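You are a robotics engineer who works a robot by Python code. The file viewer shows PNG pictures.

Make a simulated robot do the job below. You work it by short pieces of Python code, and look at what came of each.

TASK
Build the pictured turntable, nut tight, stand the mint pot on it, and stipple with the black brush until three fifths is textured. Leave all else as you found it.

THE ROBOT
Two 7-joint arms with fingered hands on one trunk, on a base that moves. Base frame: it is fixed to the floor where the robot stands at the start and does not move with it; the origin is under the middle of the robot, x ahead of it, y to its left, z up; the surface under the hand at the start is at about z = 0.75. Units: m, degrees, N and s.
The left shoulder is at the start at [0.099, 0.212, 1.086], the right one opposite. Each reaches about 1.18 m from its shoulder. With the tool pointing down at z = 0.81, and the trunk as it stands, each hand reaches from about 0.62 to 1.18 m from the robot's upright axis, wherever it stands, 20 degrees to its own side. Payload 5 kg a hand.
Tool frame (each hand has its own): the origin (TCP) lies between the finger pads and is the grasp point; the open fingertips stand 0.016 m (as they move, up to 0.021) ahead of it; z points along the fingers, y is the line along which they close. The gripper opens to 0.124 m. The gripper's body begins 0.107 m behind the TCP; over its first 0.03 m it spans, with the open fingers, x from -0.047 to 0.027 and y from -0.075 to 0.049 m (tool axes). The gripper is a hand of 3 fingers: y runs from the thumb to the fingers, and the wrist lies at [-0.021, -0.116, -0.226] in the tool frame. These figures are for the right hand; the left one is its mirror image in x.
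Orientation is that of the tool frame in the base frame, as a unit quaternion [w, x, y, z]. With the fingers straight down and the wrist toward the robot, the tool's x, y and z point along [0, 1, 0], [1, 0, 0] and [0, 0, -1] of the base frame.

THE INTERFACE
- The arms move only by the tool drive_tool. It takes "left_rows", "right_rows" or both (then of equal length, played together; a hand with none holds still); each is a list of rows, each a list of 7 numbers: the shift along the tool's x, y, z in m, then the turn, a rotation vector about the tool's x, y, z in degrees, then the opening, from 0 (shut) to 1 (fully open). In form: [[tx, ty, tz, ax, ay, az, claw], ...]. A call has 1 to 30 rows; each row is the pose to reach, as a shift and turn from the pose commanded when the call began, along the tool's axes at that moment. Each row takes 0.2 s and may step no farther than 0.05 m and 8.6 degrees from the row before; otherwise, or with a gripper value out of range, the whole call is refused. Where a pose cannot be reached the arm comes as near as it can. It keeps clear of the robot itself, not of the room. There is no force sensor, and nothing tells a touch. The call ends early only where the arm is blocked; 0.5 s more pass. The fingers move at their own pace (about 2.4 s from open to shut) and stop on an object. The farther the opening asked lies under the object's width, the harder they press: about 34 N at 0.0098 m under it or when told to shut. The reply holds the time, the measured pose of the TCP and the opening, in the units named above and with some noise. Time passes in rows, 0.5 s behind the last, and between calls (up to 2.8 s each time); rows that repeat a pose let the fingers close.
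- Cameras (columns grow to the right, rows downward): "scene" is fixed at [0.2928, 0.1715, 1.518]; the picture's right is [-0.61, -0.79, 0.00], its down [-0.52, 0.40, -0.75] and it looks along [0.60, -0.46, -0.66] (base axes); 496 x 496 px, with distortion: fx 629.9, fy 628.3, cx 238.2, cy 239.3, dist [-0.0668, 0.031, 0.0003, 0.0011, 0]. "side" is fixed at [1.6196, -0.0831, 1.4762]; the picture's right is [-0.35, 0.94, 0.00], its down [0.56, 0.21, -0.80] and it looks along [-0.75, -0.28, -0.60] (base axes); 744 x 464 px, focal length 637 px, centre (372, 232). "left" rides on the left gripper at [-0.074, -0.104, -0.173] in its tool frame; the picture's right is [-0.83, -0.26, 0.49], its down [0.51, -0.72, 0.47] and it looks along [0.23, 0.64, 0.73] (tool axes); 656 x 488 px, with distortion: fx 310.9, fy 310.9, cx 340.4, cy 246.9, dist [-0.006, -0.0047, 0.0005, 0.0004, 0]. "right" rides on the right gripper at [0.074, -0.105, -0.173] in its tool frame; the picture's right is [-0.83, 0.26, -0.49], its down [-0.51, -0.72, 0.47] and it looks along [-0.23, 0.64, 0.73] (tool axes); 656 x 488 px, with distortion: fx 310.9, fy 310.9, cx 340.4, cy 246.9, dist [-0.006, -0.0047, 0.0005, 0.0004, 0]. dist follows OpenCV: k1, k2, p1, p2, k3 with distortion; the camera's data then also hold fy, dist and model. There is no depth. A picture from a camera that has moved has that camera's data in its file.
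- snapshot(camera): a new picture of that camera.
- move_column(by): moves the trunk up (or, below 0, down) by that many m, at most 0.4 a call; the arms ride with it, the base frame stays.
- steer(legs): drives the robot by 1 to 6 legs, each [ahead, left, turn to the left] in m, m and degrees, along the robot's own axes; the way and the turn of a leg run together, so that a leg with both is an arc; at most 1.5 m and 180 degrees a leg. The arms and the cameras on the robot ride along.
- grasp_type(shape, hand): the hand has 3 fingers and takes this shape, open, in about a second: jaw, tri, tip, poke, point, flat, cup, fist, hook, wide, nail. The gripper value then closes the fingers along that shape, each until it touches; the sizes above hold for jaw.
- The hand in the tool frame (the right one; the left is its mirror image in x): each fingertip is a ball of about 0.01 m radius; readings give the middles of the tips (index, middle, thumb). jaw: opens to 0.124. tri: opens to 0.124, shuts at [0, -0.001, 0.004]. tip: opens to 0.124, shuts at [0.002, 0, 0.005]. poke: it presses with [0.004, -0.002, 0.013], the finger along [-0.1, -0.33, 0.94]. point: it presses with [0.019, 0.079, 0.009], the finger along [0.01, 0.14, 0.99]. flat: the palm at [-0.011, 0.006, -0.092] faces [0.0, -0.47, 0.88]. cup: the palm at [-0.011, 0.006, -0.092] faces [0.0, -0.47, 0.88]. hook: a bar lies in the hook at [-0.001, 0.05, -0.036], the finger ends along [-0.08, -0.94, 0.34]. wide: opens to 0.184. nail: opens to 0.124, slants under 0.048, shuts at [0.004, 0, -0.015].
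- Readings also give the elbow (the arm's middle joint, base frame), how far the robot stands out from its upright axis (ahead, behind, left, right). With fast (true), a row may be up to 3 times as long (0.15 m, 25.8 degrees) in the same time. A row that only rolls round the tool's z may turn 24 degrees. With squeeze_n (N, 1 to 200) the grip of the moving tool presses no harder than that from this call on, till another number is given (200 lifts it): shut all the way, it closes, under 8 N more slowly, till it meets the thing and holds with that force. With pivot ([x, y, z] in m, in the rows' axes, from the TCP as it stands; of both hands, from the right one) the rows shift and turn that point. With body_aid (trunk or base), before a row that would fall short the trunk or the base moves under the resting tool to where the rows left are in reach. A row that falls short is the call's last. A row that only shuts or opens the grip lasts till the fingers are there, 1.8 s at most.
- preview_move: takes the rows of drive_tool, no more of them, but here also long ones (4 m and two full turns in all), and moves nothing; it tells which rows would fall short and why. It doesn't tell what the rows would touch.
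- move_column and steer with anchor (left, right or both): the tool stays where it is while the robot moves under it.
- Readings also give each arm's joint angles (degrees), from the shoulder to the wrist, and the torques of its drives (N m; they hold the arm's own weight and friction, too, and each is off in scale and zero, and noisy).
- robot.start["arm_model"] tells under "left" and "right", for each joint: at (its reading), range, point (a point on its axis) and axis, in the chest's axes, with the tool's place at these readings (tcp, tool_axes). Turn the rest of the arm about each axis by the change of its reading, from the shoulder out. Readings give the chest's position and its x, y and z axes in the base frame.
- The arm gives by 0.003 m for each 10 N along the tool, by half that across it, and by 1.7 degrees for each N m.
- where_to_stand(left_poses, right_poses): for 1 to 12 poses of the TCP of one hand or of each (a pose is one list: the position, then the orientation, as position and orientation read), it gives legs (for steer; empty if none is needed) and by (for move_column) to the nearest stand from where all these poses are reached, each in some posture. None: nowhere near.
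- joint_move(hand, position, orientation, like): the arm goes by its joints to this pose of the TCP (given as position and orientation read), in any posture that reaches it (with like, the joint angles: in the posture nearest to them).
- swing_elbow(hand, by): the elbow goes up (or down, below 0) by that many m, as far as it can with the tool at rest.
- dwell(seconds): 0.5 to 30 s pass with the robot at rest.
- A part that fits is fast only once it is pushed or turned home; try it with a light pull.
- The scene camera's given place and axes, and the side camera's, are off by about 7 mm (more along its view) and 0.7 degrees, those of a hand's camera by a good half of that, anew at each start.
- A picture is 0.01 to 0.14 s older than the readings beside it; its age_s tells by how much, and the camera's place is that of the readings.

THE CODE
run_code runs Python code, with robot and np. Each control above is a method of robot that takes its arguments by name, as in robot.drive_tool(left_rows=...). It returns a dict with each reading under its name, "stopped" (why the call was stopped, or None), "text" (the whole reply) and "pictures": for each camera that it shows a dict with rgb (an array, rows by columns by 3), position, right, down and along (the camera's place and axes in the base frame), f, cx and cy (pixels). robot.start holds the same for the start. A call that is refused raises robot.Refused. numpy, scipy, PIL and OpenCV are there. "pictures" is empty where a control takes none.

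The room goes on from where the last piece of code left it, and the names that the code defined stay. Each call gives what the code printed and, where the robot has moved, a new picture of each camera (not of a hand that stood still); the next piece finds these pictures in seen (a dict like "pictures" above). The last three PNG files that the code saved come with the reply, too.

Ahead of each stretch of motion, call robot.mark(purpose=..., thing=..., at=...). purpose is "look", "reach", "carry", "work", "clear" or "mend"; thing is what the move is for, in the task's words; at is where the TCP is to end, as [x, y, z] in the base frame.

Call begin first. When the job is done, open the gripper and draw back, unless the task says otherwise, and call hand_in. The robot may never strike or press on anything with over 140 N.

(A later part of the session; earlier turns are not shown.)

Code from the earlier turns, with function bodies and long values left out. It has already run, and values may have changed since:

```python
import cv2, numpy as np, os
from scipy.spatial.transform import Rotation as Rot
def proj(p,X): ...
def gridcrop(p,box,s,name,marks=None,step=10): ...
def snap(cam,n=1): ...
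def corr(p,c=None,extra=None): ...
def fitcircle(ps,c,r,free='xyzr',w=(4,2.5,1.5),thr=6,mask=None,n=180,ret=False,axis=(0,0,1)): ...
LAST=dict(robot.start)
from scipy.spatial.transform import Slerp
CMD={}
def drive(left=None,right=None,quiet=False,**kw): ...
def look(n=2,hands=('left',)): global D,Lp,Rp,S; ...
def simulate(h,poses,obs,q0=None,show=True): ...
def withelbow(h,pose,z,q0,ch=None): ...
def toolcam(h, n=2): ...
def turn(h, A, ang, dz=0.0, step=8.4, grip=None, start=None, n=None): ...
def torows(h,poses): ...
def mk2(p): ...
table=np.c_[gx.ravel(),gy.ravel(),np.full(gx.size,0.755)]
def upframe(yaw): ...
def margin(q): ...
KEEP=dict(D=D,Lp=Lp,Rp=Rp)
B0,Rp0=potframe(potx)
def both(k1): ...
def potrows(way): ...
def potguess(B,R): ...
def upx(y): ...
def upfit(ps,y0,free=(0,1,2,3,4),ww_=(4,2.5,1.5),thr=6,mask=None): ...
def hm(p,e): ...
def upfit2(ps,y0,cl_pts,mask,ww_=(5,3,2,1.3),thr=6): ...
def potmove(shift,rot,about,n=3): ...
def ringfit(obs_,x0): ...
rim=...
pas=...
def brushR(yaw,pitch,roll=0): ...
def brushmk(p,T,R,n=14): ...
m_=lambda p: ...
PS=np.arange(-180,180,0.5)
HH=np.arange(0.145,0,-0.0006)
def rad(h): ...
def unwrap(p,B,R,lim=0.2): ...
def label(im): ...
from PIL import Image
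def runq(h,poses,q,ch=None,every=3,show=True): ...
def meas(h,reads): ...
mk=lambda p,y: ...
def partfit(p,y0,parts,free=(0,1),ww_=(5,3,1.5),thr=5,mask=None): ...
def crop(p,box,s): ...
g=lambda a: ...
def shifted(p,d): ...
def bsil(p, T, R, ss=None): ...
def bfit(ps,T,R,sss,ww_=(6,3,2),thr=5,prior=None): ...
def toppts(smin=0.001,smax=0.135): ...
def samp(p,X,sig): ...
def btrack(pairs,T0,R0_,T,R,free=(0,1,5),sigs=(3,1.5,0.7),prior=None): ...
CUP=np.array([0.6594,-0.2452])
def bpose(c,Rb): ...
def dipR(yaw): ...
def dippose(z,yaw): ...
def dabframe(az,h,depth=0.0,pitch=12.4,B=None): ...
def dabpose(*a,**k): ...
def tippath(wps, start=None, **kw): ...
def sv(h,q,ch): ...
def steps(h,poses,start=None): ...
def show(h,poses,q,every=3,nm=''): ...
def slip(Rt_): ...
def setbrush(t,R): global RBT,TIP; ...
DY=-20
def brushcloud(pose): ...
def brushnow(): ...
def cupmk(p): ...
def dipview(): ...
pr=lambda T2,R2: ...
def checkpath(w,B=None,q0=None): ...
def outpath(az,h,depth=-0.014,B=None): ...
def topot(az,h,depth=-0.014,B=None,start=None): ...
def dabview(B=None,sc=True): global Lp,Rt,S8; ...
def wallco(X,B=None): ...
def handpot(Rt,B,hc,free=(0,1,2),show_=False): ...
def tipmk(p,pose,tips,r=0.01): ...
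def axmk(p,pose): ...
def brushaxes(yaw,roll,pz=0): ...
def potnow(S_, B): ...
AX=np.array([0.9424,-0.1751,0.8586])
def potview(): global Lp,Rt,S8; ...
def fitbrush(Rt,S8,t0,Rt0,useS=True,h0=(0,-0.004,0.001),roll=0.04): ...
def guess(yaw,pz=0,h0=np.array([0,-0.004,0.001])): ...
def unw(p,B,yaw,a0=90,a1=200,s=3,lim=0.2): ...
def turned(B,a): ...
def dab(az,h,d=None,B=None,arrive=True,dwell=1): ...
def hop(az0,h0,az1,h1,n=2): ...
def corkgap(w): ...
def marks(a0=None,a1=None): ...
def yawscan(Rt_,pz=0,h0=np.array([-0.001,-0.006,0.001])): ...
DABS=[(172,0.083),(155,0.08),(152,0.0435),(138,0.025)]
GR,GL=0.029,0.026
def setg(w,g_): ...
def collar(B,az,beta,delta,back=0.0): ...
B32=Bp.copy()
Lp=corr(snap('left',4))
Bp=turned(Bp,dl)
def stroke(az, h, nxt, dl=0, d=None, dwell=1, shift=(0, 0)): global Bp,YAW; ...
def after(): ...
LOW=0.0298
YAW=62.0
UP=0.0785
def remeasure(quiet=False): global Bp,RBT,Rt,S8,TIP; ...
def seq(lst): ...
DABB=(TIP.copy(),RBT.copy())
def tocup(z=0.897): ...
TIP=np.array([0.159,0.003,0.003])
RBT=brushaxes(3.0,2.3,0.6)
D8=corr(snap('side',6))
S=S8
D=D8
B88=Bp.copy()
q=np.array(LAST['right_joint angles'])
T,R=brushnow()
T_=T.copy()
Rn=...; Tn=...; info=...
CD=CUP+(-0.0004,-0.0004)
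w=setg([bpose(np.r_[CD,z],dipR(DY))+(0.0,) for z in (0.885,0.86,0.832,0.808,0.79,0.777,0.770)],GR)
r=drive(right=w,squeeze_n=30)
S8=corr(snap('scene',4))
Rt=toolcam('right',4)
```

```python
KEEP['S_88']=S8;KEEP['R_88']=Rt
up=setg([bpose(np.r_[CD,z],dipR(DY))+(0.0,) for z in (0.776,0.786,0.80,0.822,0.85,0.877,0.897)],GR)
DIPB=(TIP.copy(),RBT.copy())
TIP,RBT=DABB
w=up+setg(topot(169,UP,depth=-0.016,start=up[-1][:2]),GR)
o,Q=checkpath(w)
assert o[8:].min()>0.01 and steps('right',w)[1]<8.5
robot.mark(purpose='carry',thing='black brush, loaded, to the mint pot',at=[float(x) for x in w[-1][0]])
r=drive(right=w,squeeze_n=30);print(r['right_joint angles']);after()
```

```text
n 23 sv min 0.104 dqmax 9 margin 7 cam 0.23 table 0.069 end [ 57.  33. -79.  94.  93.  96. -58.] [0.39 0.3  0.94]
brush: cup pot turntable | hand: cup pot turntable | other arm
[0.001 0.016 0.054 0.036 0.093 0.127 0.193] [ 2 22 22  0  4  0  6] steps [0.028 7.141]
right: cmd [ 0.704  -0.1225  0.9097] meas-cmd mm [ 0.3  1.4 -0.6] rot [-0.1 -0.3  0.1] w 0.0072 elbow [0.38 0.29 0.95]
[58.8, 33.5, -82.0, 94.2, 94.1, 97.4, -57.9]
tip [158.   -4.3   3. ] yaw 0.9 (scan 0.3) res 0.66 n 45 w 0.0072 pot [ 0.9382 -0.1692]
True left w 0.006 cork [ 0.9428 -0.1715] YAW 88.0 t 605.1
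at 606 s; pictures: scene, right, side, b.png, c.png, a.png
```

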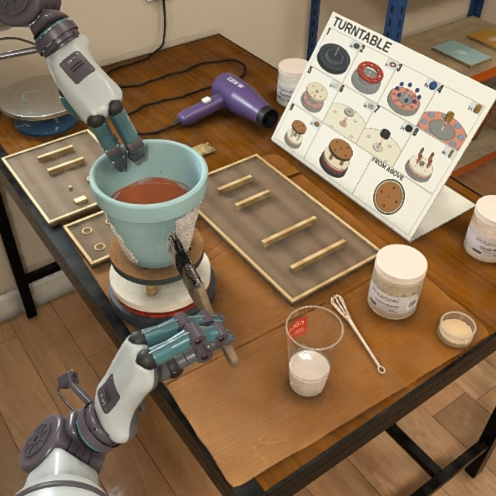

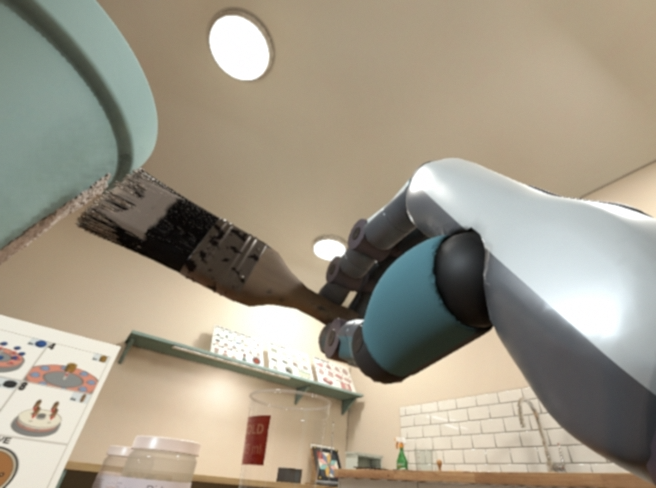

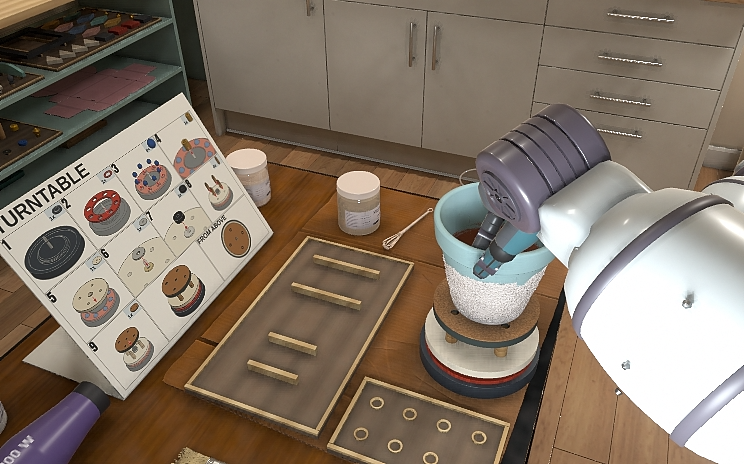

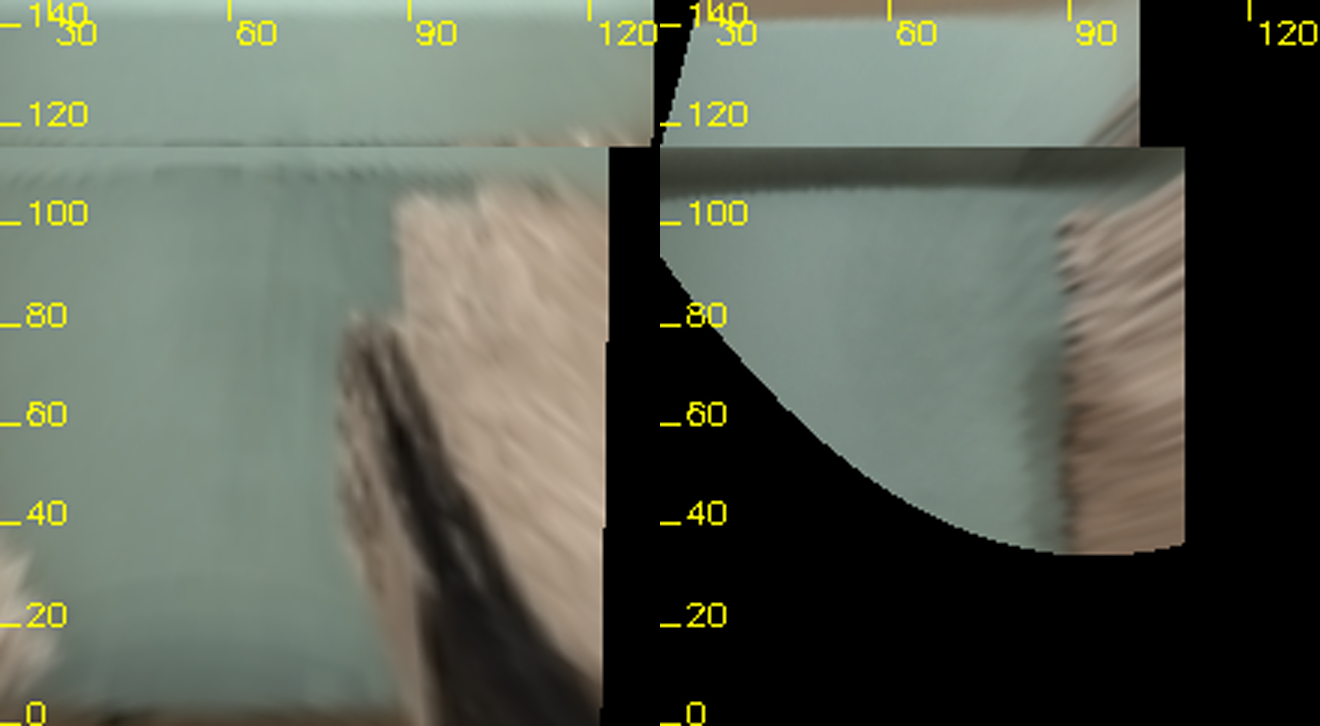

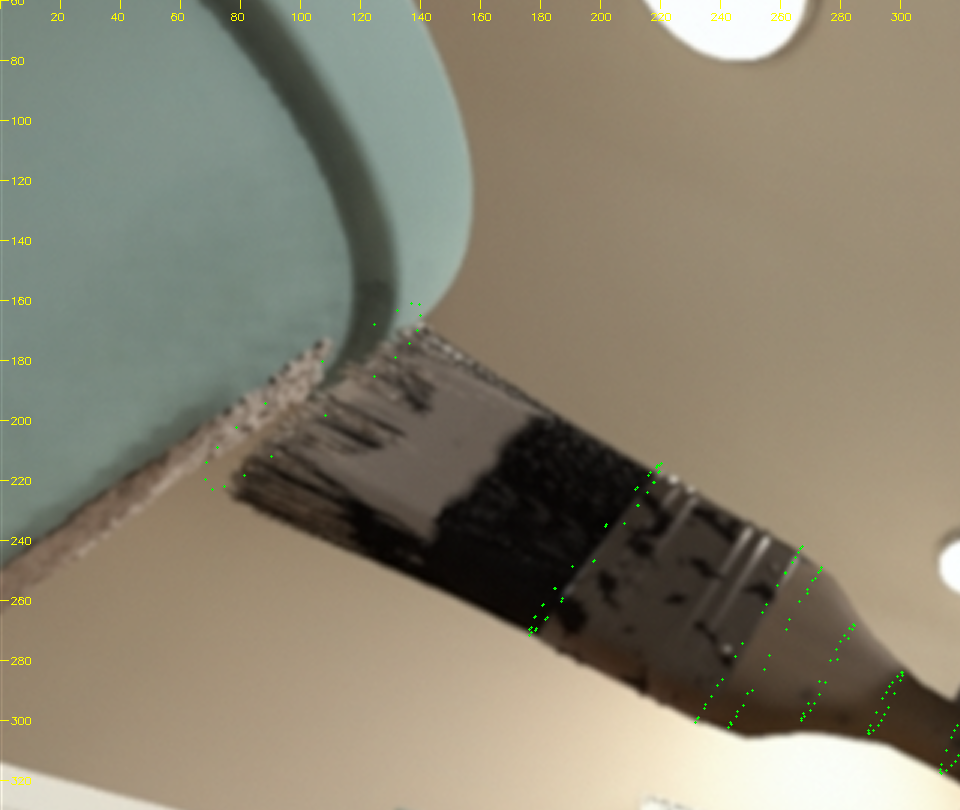

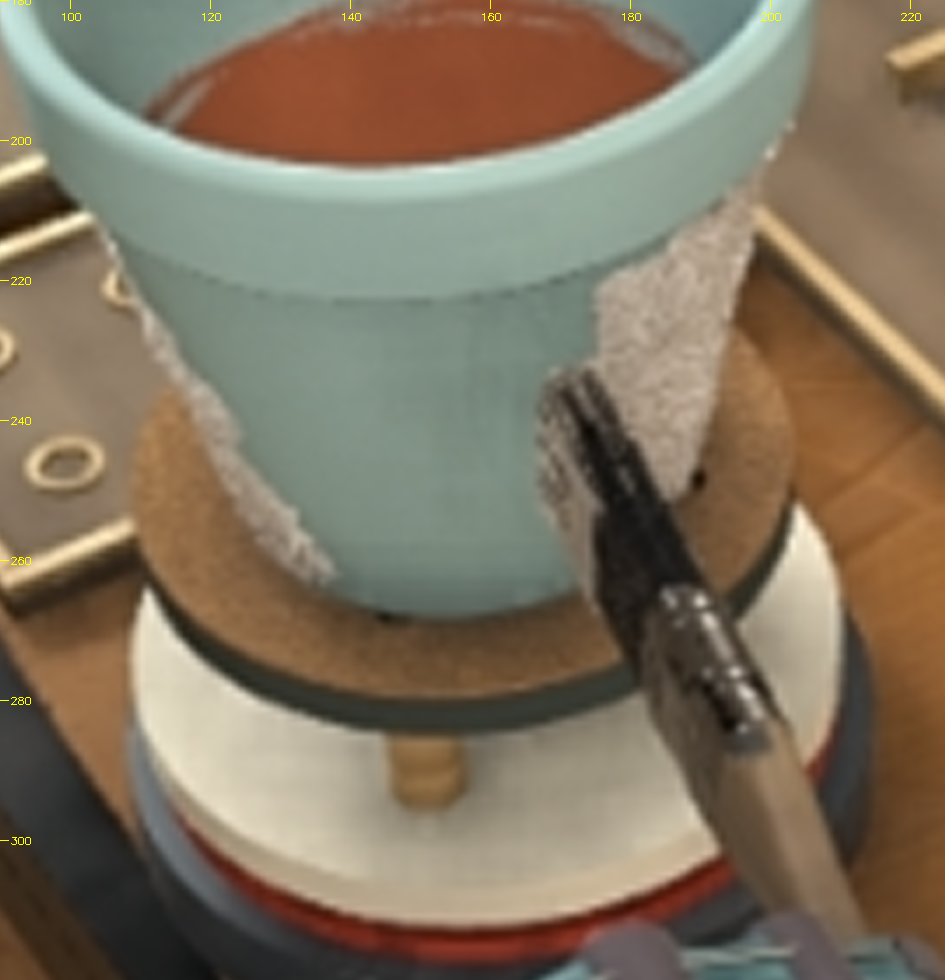

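```python
q=np.array(LAST['right_joint angles'])
Q=show('right',tippath([dabframe(168,LOW,0),dabframe(165,LOW,0),dabframe(169,UP,0),dabframe(162,LOW,0),dabframe(159,LOW,0),dabframe(150,UP,0),dabframe(140,UP,0)]),q,every=2)
ql=np.array(LAST['left_joint angles']);print(ql);Ql=show('left',turn('left',AX,48,n=12),ql,every=0);print([x.round().tolist() for x in Ql[3::2]])
UP=0.080;LOW=0.0295
robot.mark(purpose='work',thing='stipple the mint pot',at=[float(x) for x in dabpose(169,UP,0)[0]])
seq([(169.5,UP,(168,LOW),0),(168,LOW,(165.5,LOW),15)])
```

```text
n 10 sv min 0.164 dqmax 8 margin 2 cam 0.44 table 0.052 end [ 47.  16. -71.  91.  79. 113. -87.] [0.52 0.33 0.86]
    q5/q6 [(93, 97), (93, 100), (92, 101), (89, 109), (80, 112)]
[ 80.2  49.8 -52.9  96.8 -86.1  63.4 119.3]
 n 12 sv min 0.121 dqmax 14 margin 2 cam 0.76 table 0.218 end [  53.   28.  -21.  120. -148.   88.  170.] [1.26 0.29 0.93]
[[79.0, 53.0, -55.0, 106.0, -100.0, 57.0, 143.0], [78.0, 54.0, -55.0, 111.0, -111.0, 56.0, 158.0], [71.0, 51.0, -47.0, 115.0, -123.0, 63.0, 170.0], [57.0, 37.0, -27.0, 118.0, -138.0, 80.0, 170.0], [53.0, 28.0, -21.0, 120.0, -148.0, 88.0, 170.0]]
tip [157.9  -0.7   3. ] yaw 2.2 (scan 1.6) res 0.53 n 46 w 0.0071 pot [ 0.9382 -0.1692]
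tip [157.9  -1.7   3. ] yaw 1.8 (scan 1.2) res 0.43 n 43 w 0.0069 pot [ 0.938  -0.1699]
True left w 0.006 cork [ 0.9431 -0.1714] YAW 103.0 t 611.5
at 612 s; pictures: scene, right, left, side, b.png, c.png, a.png
```

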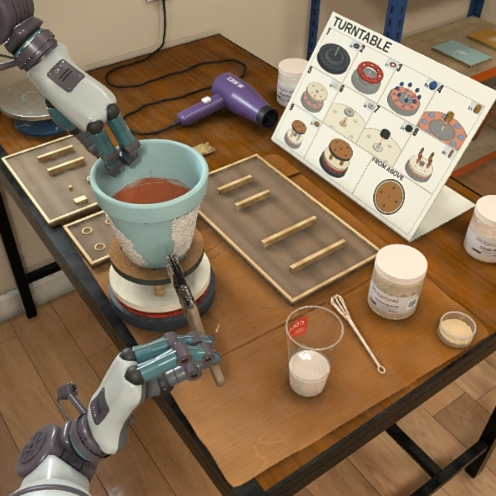

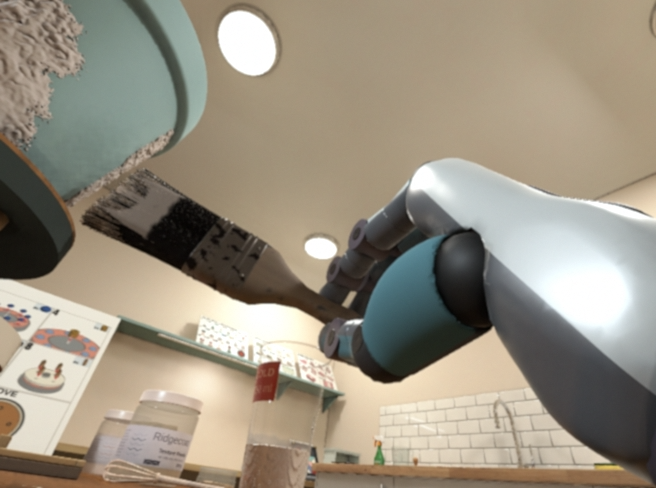

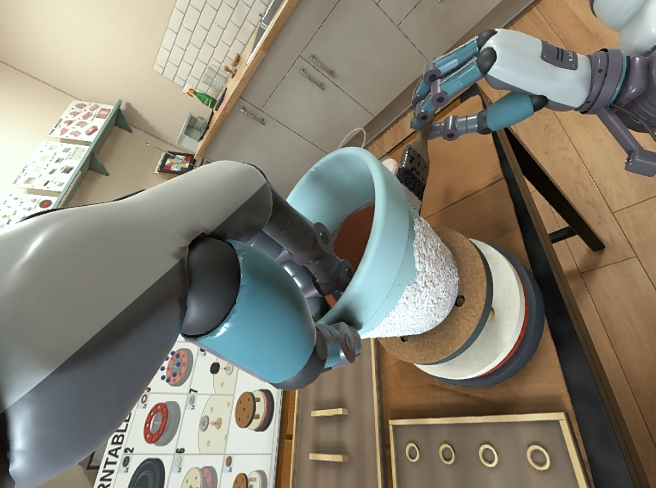

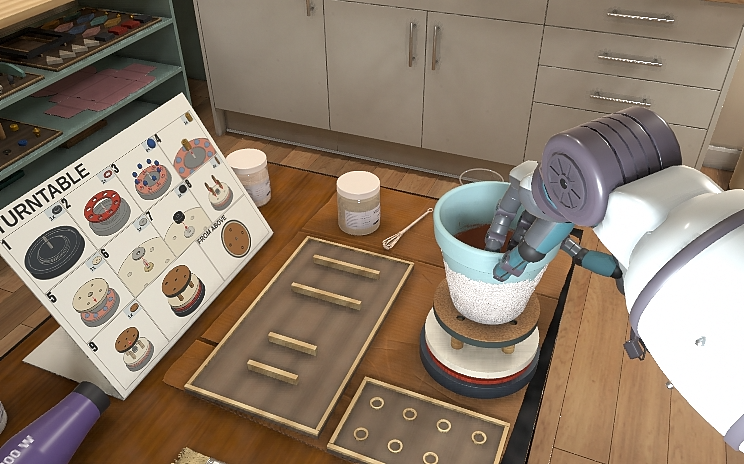

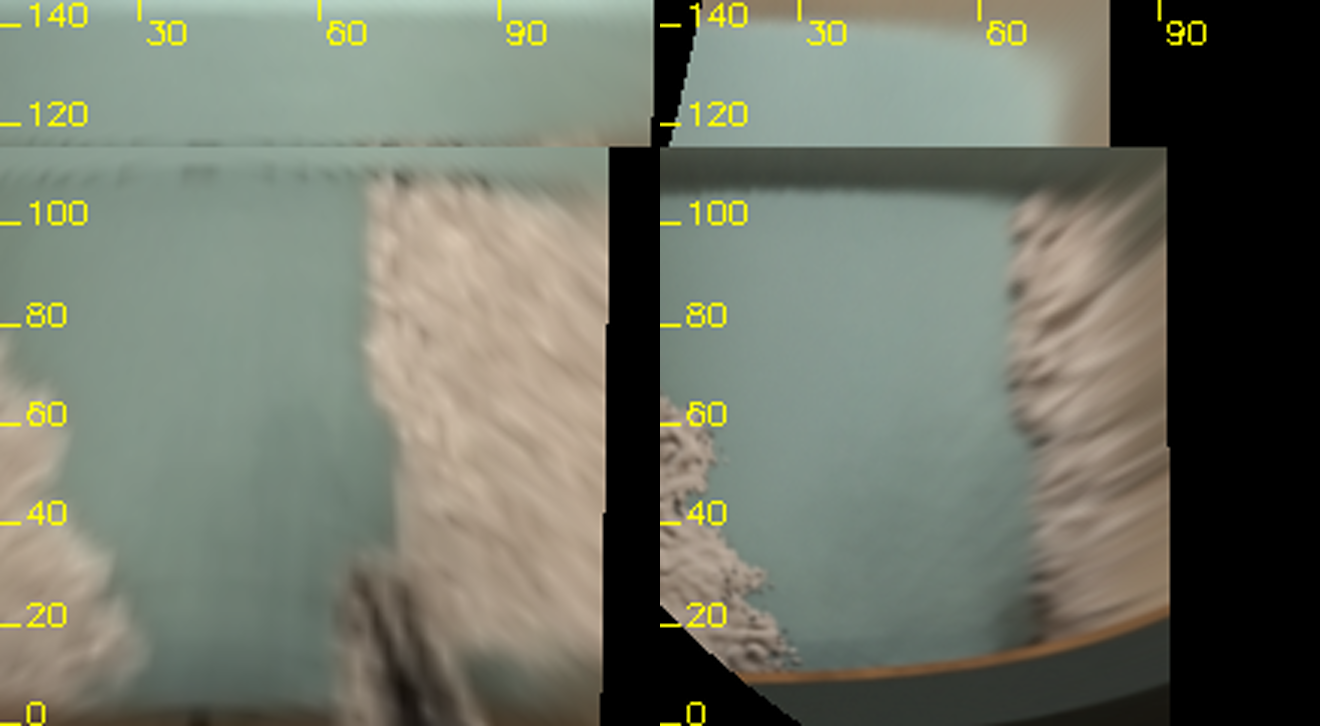

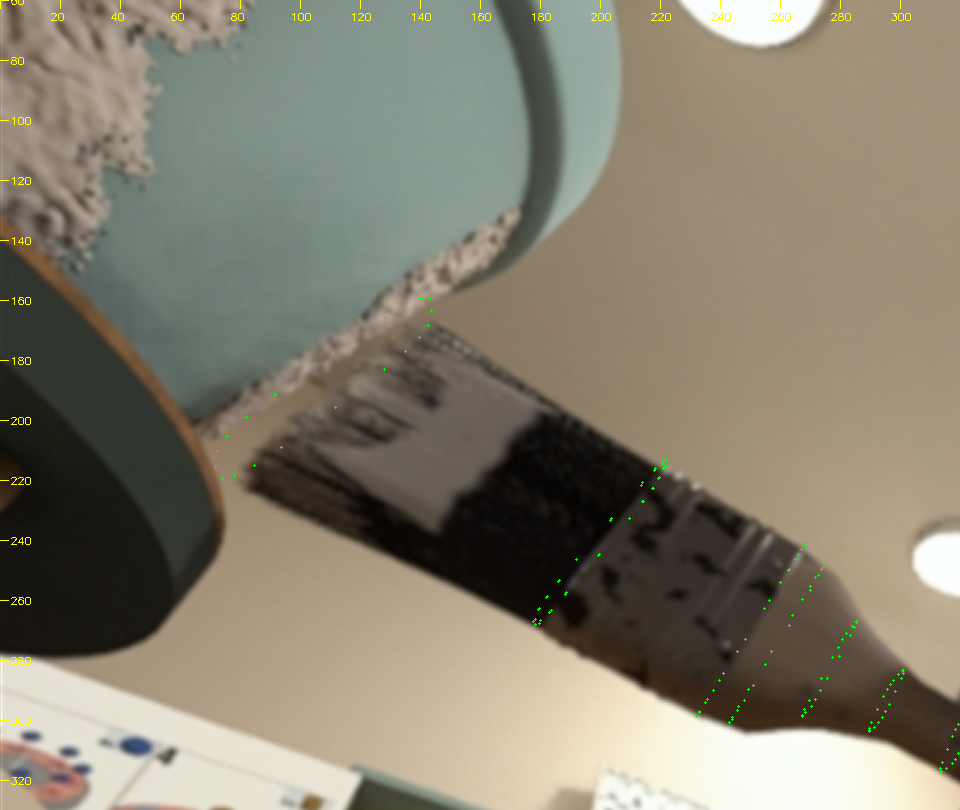

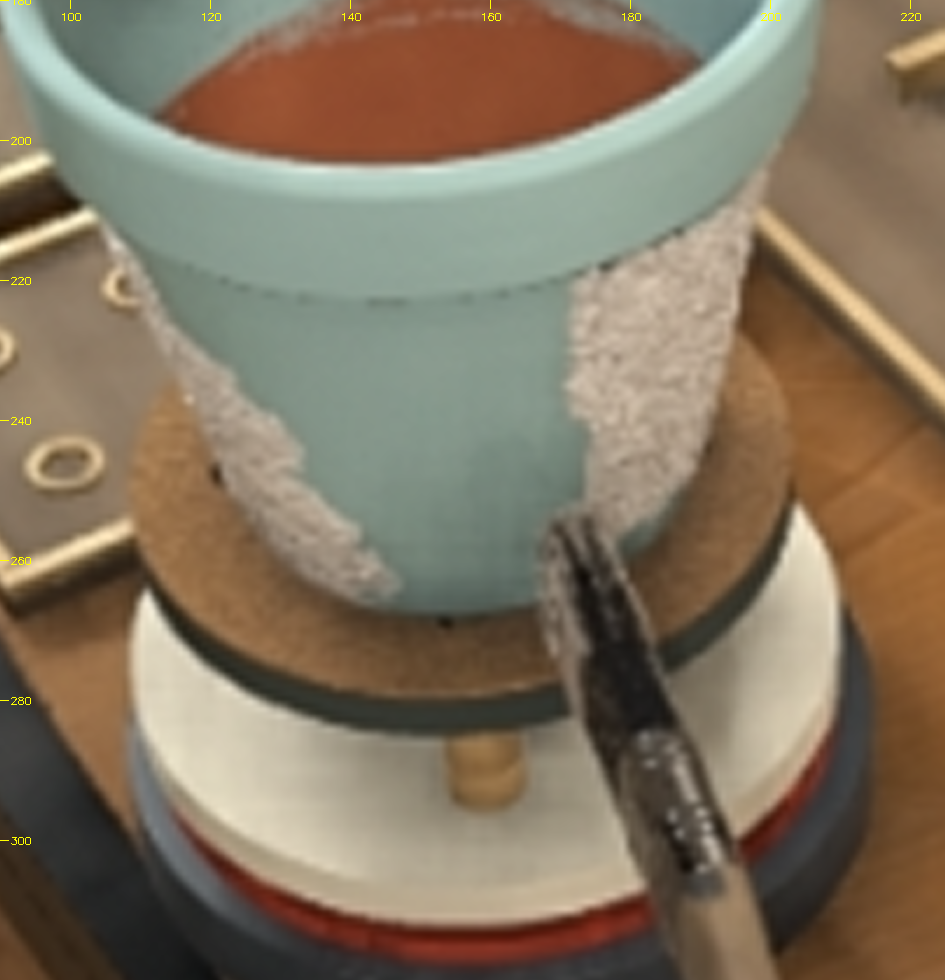

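```python
import inspect
print(DABS, YAW, Bp, TIP, RBT, GR, GL)
print(LAST['right_joint angles'],LAST['left_joint angles'])
after()
```

```text
[(172, 0.083), (155, 0.08), (152, 0.0435), (138, 0.025), (142.7, 0.08), (118.5, 0.032), (124.5, 0.08), (111.5, 0.0785), (96.0, 0.0785), (100.0, 0.0298), (81.5, 0.08), (80.0, 0.0295)] 103.0 [ 0.938  -0.1699  0.862 ] [ 0.1579 -0.0017  0.003 ] [[ 0.9994 -0.0323 -0.0101]
 [ 0.0319  0.9987 -0.0405]
 [ 0.0113  0.0401  0.9991]] 0.029 0.026
[54.6, 28.7, -79.8, 87.4, 90.7, 99.0, -58.9] [78.7, 53.1, -54.3, 105.9, -100.3, 57.1, 143.0]
tip [158.   -3.6   3. ] yaw 1.1 (scan 0.6) res 0.35 n 38 w 0.0069 pot [ 0.9382 -0.1698]
True left w 0.006 cork [ 0.9432 -0.1712] YAW 103.0 t 611.5
at 613 s; pictures: b.png, c.png, a.png
```

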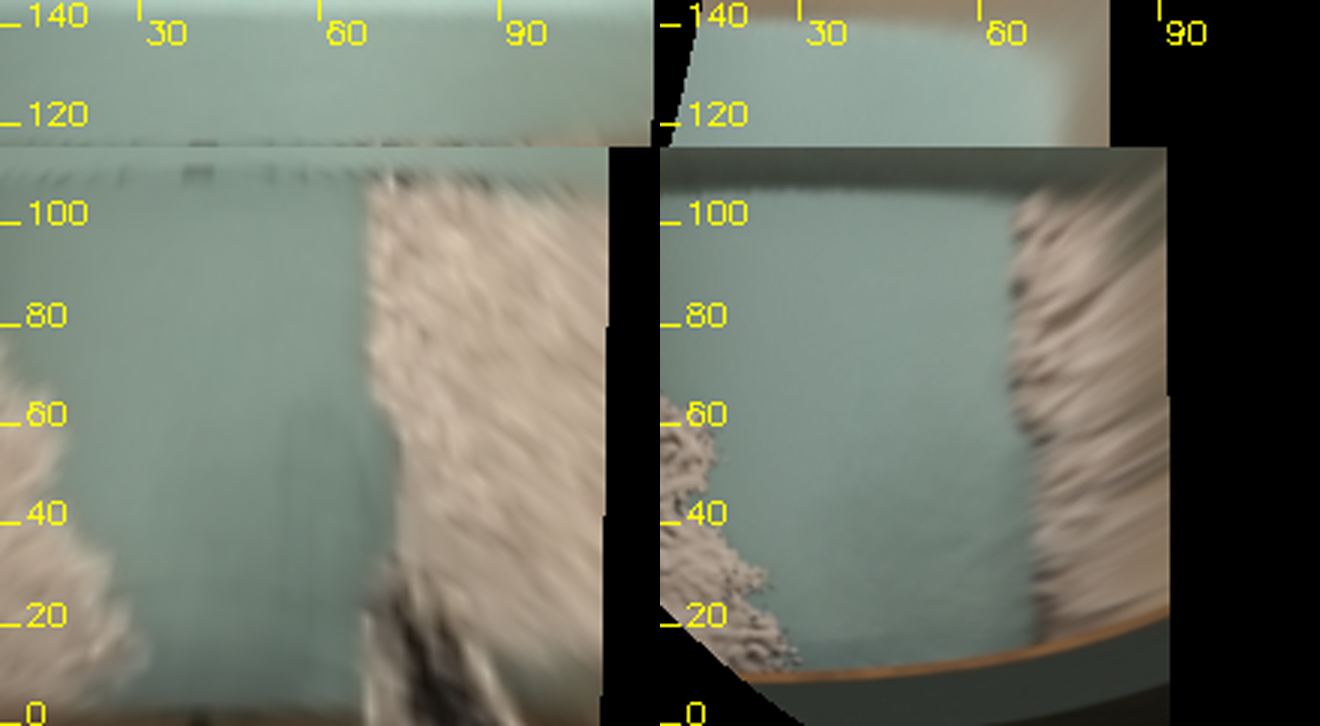

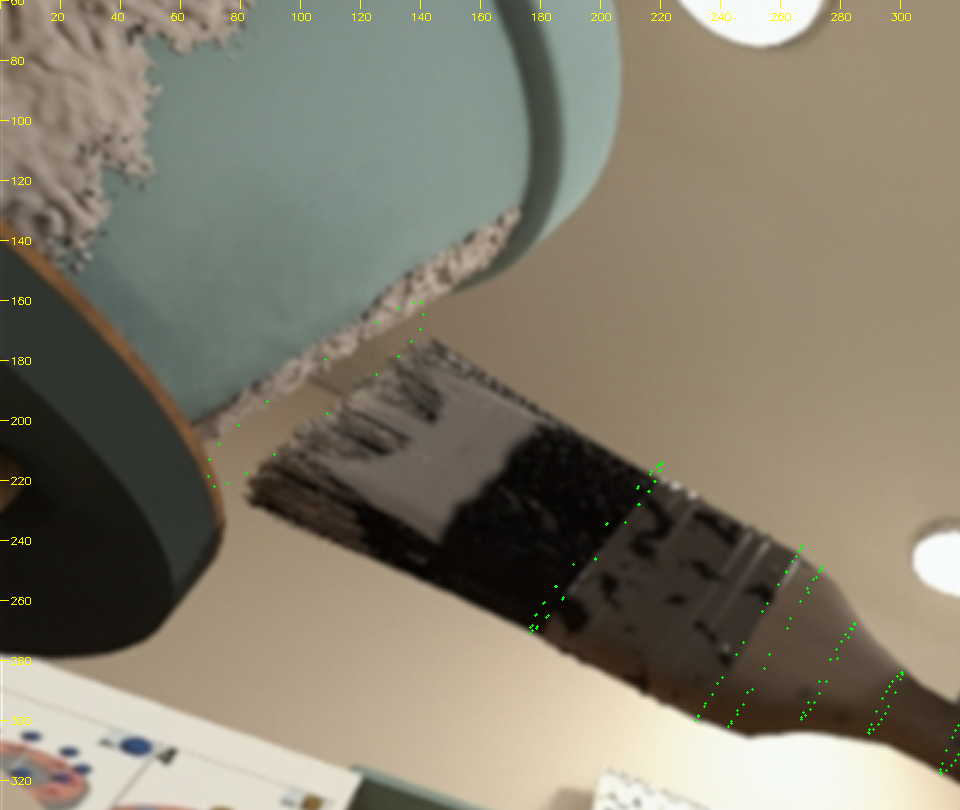

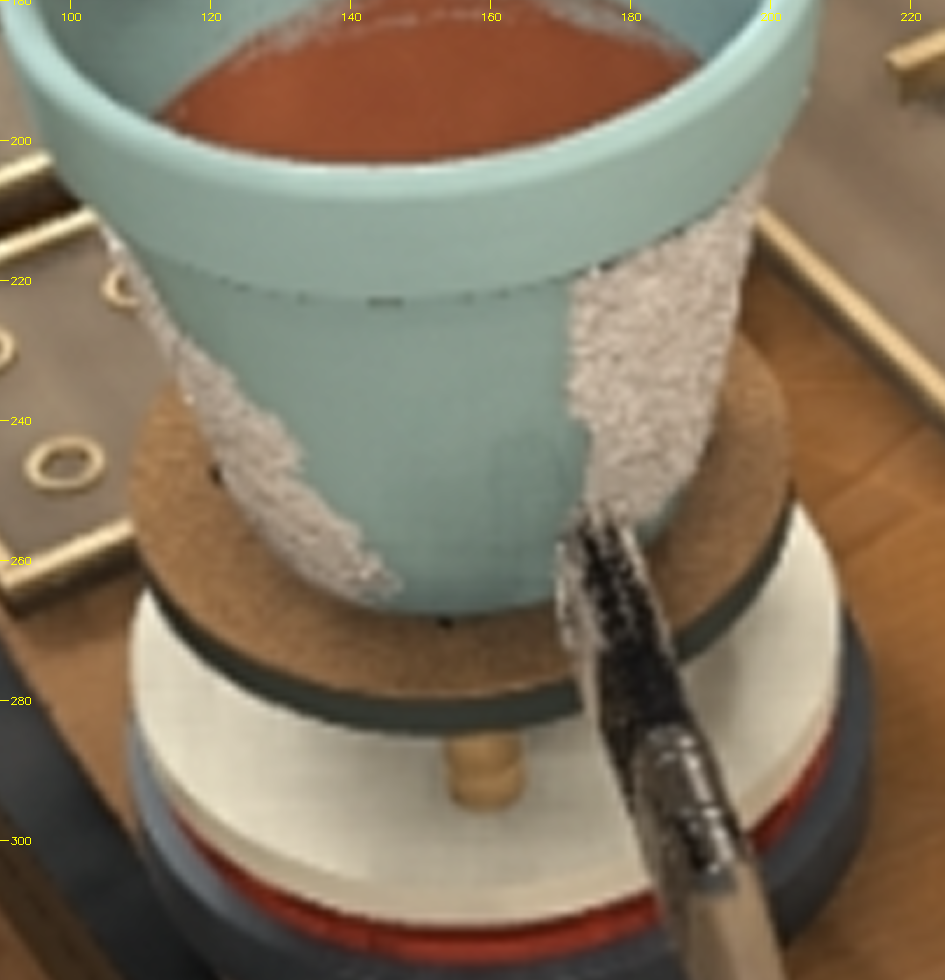

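```python
print(KEEP.keys())
print(PS[:3],PS[-1],HH[:3],HH[-1],rad(np.array([0,0.05,0.1,0.108,0.11,0.115,0.117,0.14])))
look(6,('left','right'))
KEEP['S_103'],KEEP['D_103'],KEEP['L_103']=S,D,Lp;B103=Bp.copy()
rows=[]
for p,B,y in[(KEEP['S_pot'],B0 if 'Bm12' not in globals() else Bm12,-12),(KEEP['S_32'],B32,31.8),(KEEP['D_32'],B32,31.8),(KEEP['S_88'],B88,88),(KEEP['D_88'],B88,88),(S,Bp,YAW),(D,Bp,YAW)]:
    rows.append(label(unwrap(p,B,upframe(y),0.15)[0]))
Image.fromarray(cv2.resize(np.vstack(rows[1:]),None,fx=1.4,fy=1.1)).save('a.png')
Image.fromarray(D['rgb']).resize((1488,928)).save('b.png')
print(B0,B32,B88)
```

```text
dict_keys(['D', 'Lp', 'Rp', 'Lt', 'Rt', 'S', 'D2', 'S_pot', 'Rp_brush', 'Lp_pot', 'D_lift', 'S_lift', 'Rt_lift', 'Rt_dip0', 'Rt_dry', 'Rt_wet', 'S_pre', 'Rt_level', 'S_146', 'Rt_146', 'S_t0', 'S_32', 'D_32', 'L_32', 'S_88', 'D_88', 'L_88', 'R_88'])
[-180.  -179.5 -179. ] 179.5 [0.145  0.1444 0.1438] 0.0004000000000025372 [0.0505 0.0615 0.0726 0.0743 0.0748 0.0759 0.0811 0.0827]
[ 0.7246 -0.1617  0.8022] [ 0.9409 -0.1681  0.862 ] [ 0.9385 -0.1696  0.862 ]
at 613 s; pictures: a.png, b.png
```

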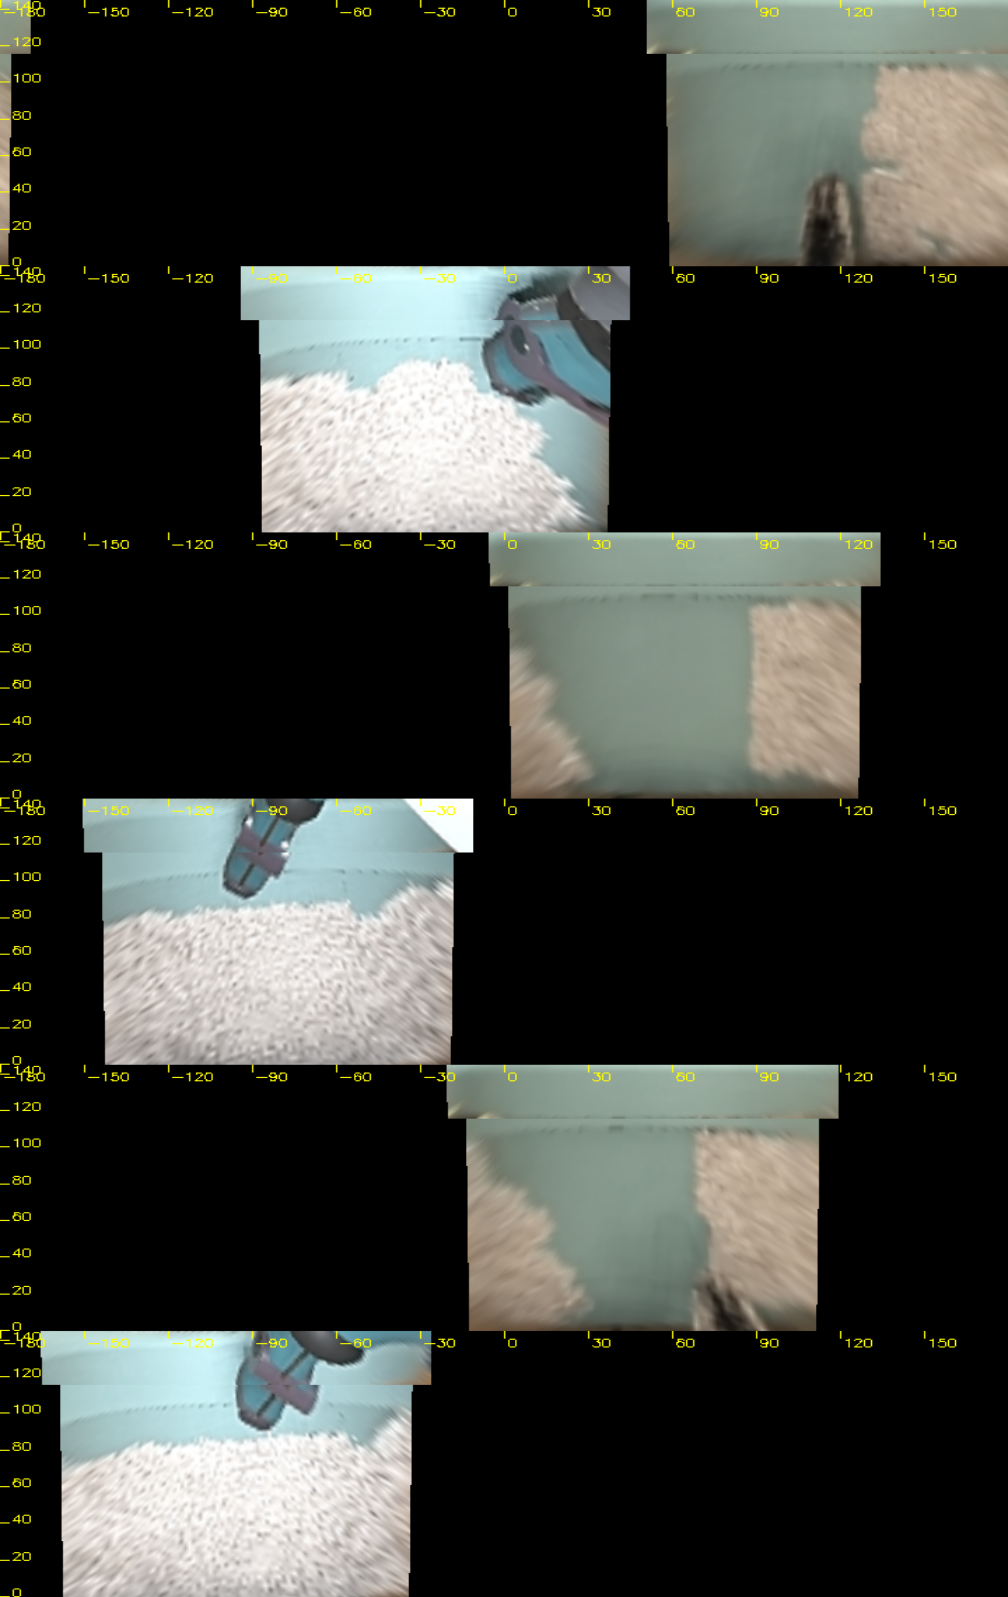

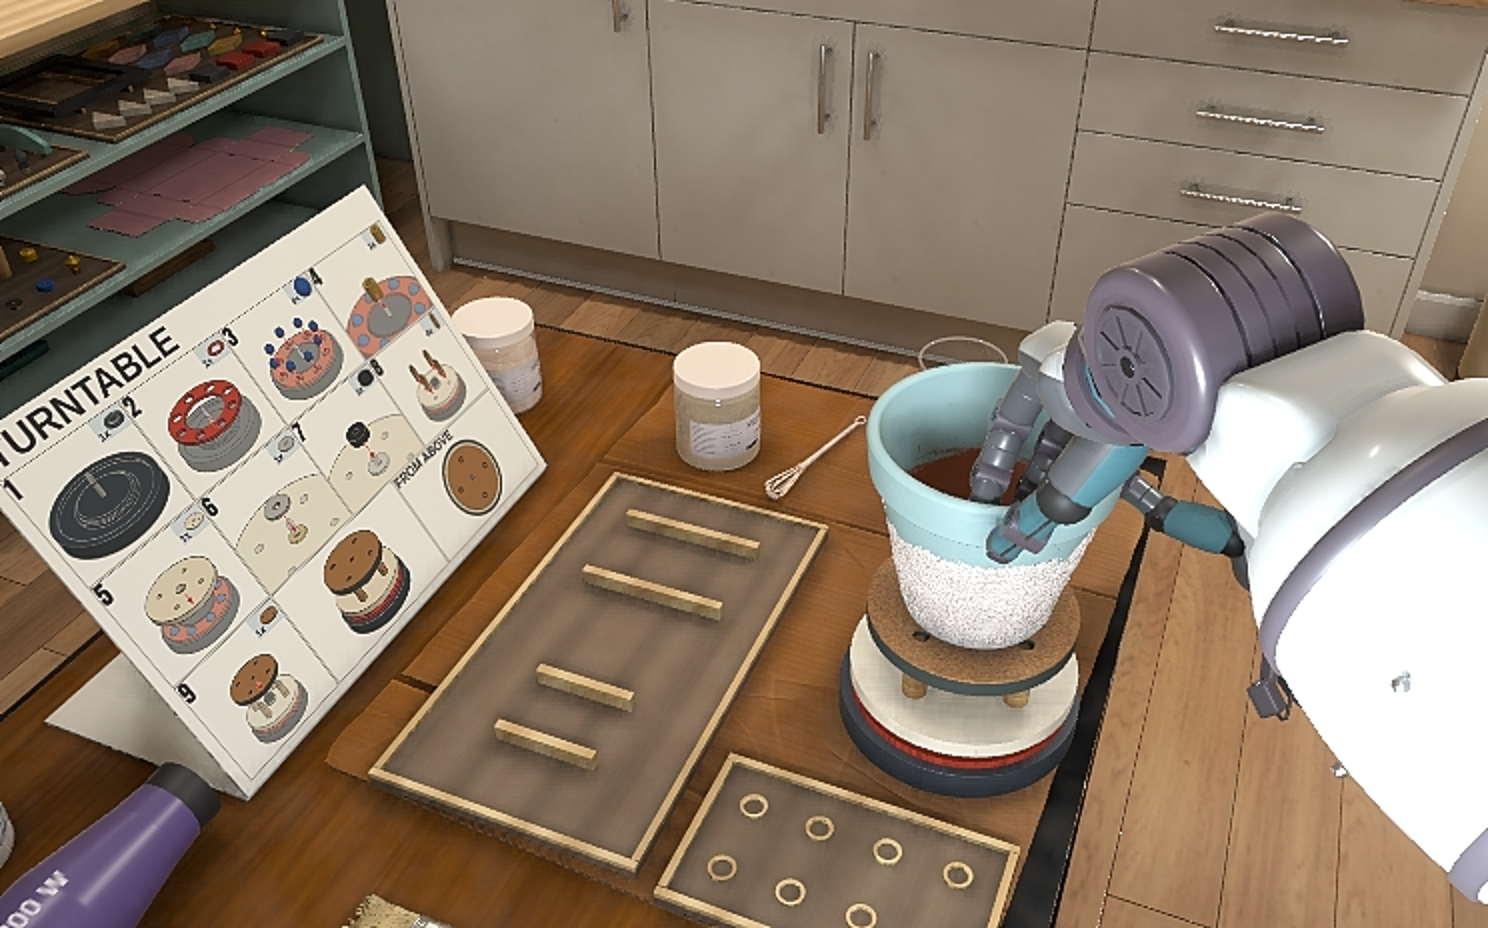

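```python
w=dab(167.5,LOW)+tippath([dabframe(165,UP,-0.013)],start=dab(167.5,LOW)[-1][:2],n=3)+dab(165,UP)
o,Q=checkpath(w)
ql=simulate('left',turn('left',AX,15,n=3),{'table':table})
robot.mark(purpose='work',thing='stipple the mint pot with the black brush',at=[float(x) for x in dabpose(165.5,UP,-0.013)[0]])
if o[:,6].min()>0.03 and o[:,2].min()>0.003:
    seq([(167.5,LOW,(165,UP),0),(165,UP,(165.5,UP),15)])
```

```text
n 15 sv min 0.162 dqmax 4 margin 17 cam 0.45 table 0.050 end [ 56.  31. -79.  95.  92.  98. -63.] [0.4  0.3  0.93]
brush: cup pot turntable | hand: cup pot turntable | other arm
[0.094 0.002 0.005 0.084 0.127 0.11  0.221] [ 5  2  0  5 11  2 11] steps [0.028 2.306]
left q [  78.   54.  -55.  114. -118.   58.  168.] err 0.0000 elbow [1.41 0.28 1.12] xmax 1.41 {'table': 0.218}
tip [158.   -4.3   3. ] yaw 0.9 (scan 0.3) res 0.37 n 38 w 0.0063 pot [ 0.9383 -0.1698]
tip [157.9  -2.8   3. ] yaw 1.4 (scan 0.6) res 0.40 n 40 w 0.007 pot [ 0.9381 -0.1709]
True left w 0.005 cork [ 0.9431 -0.1713] YAW 118.0 t 618.4
at 619 s; pictures: scene, right, left, side, b.png, c.png, a.png
```

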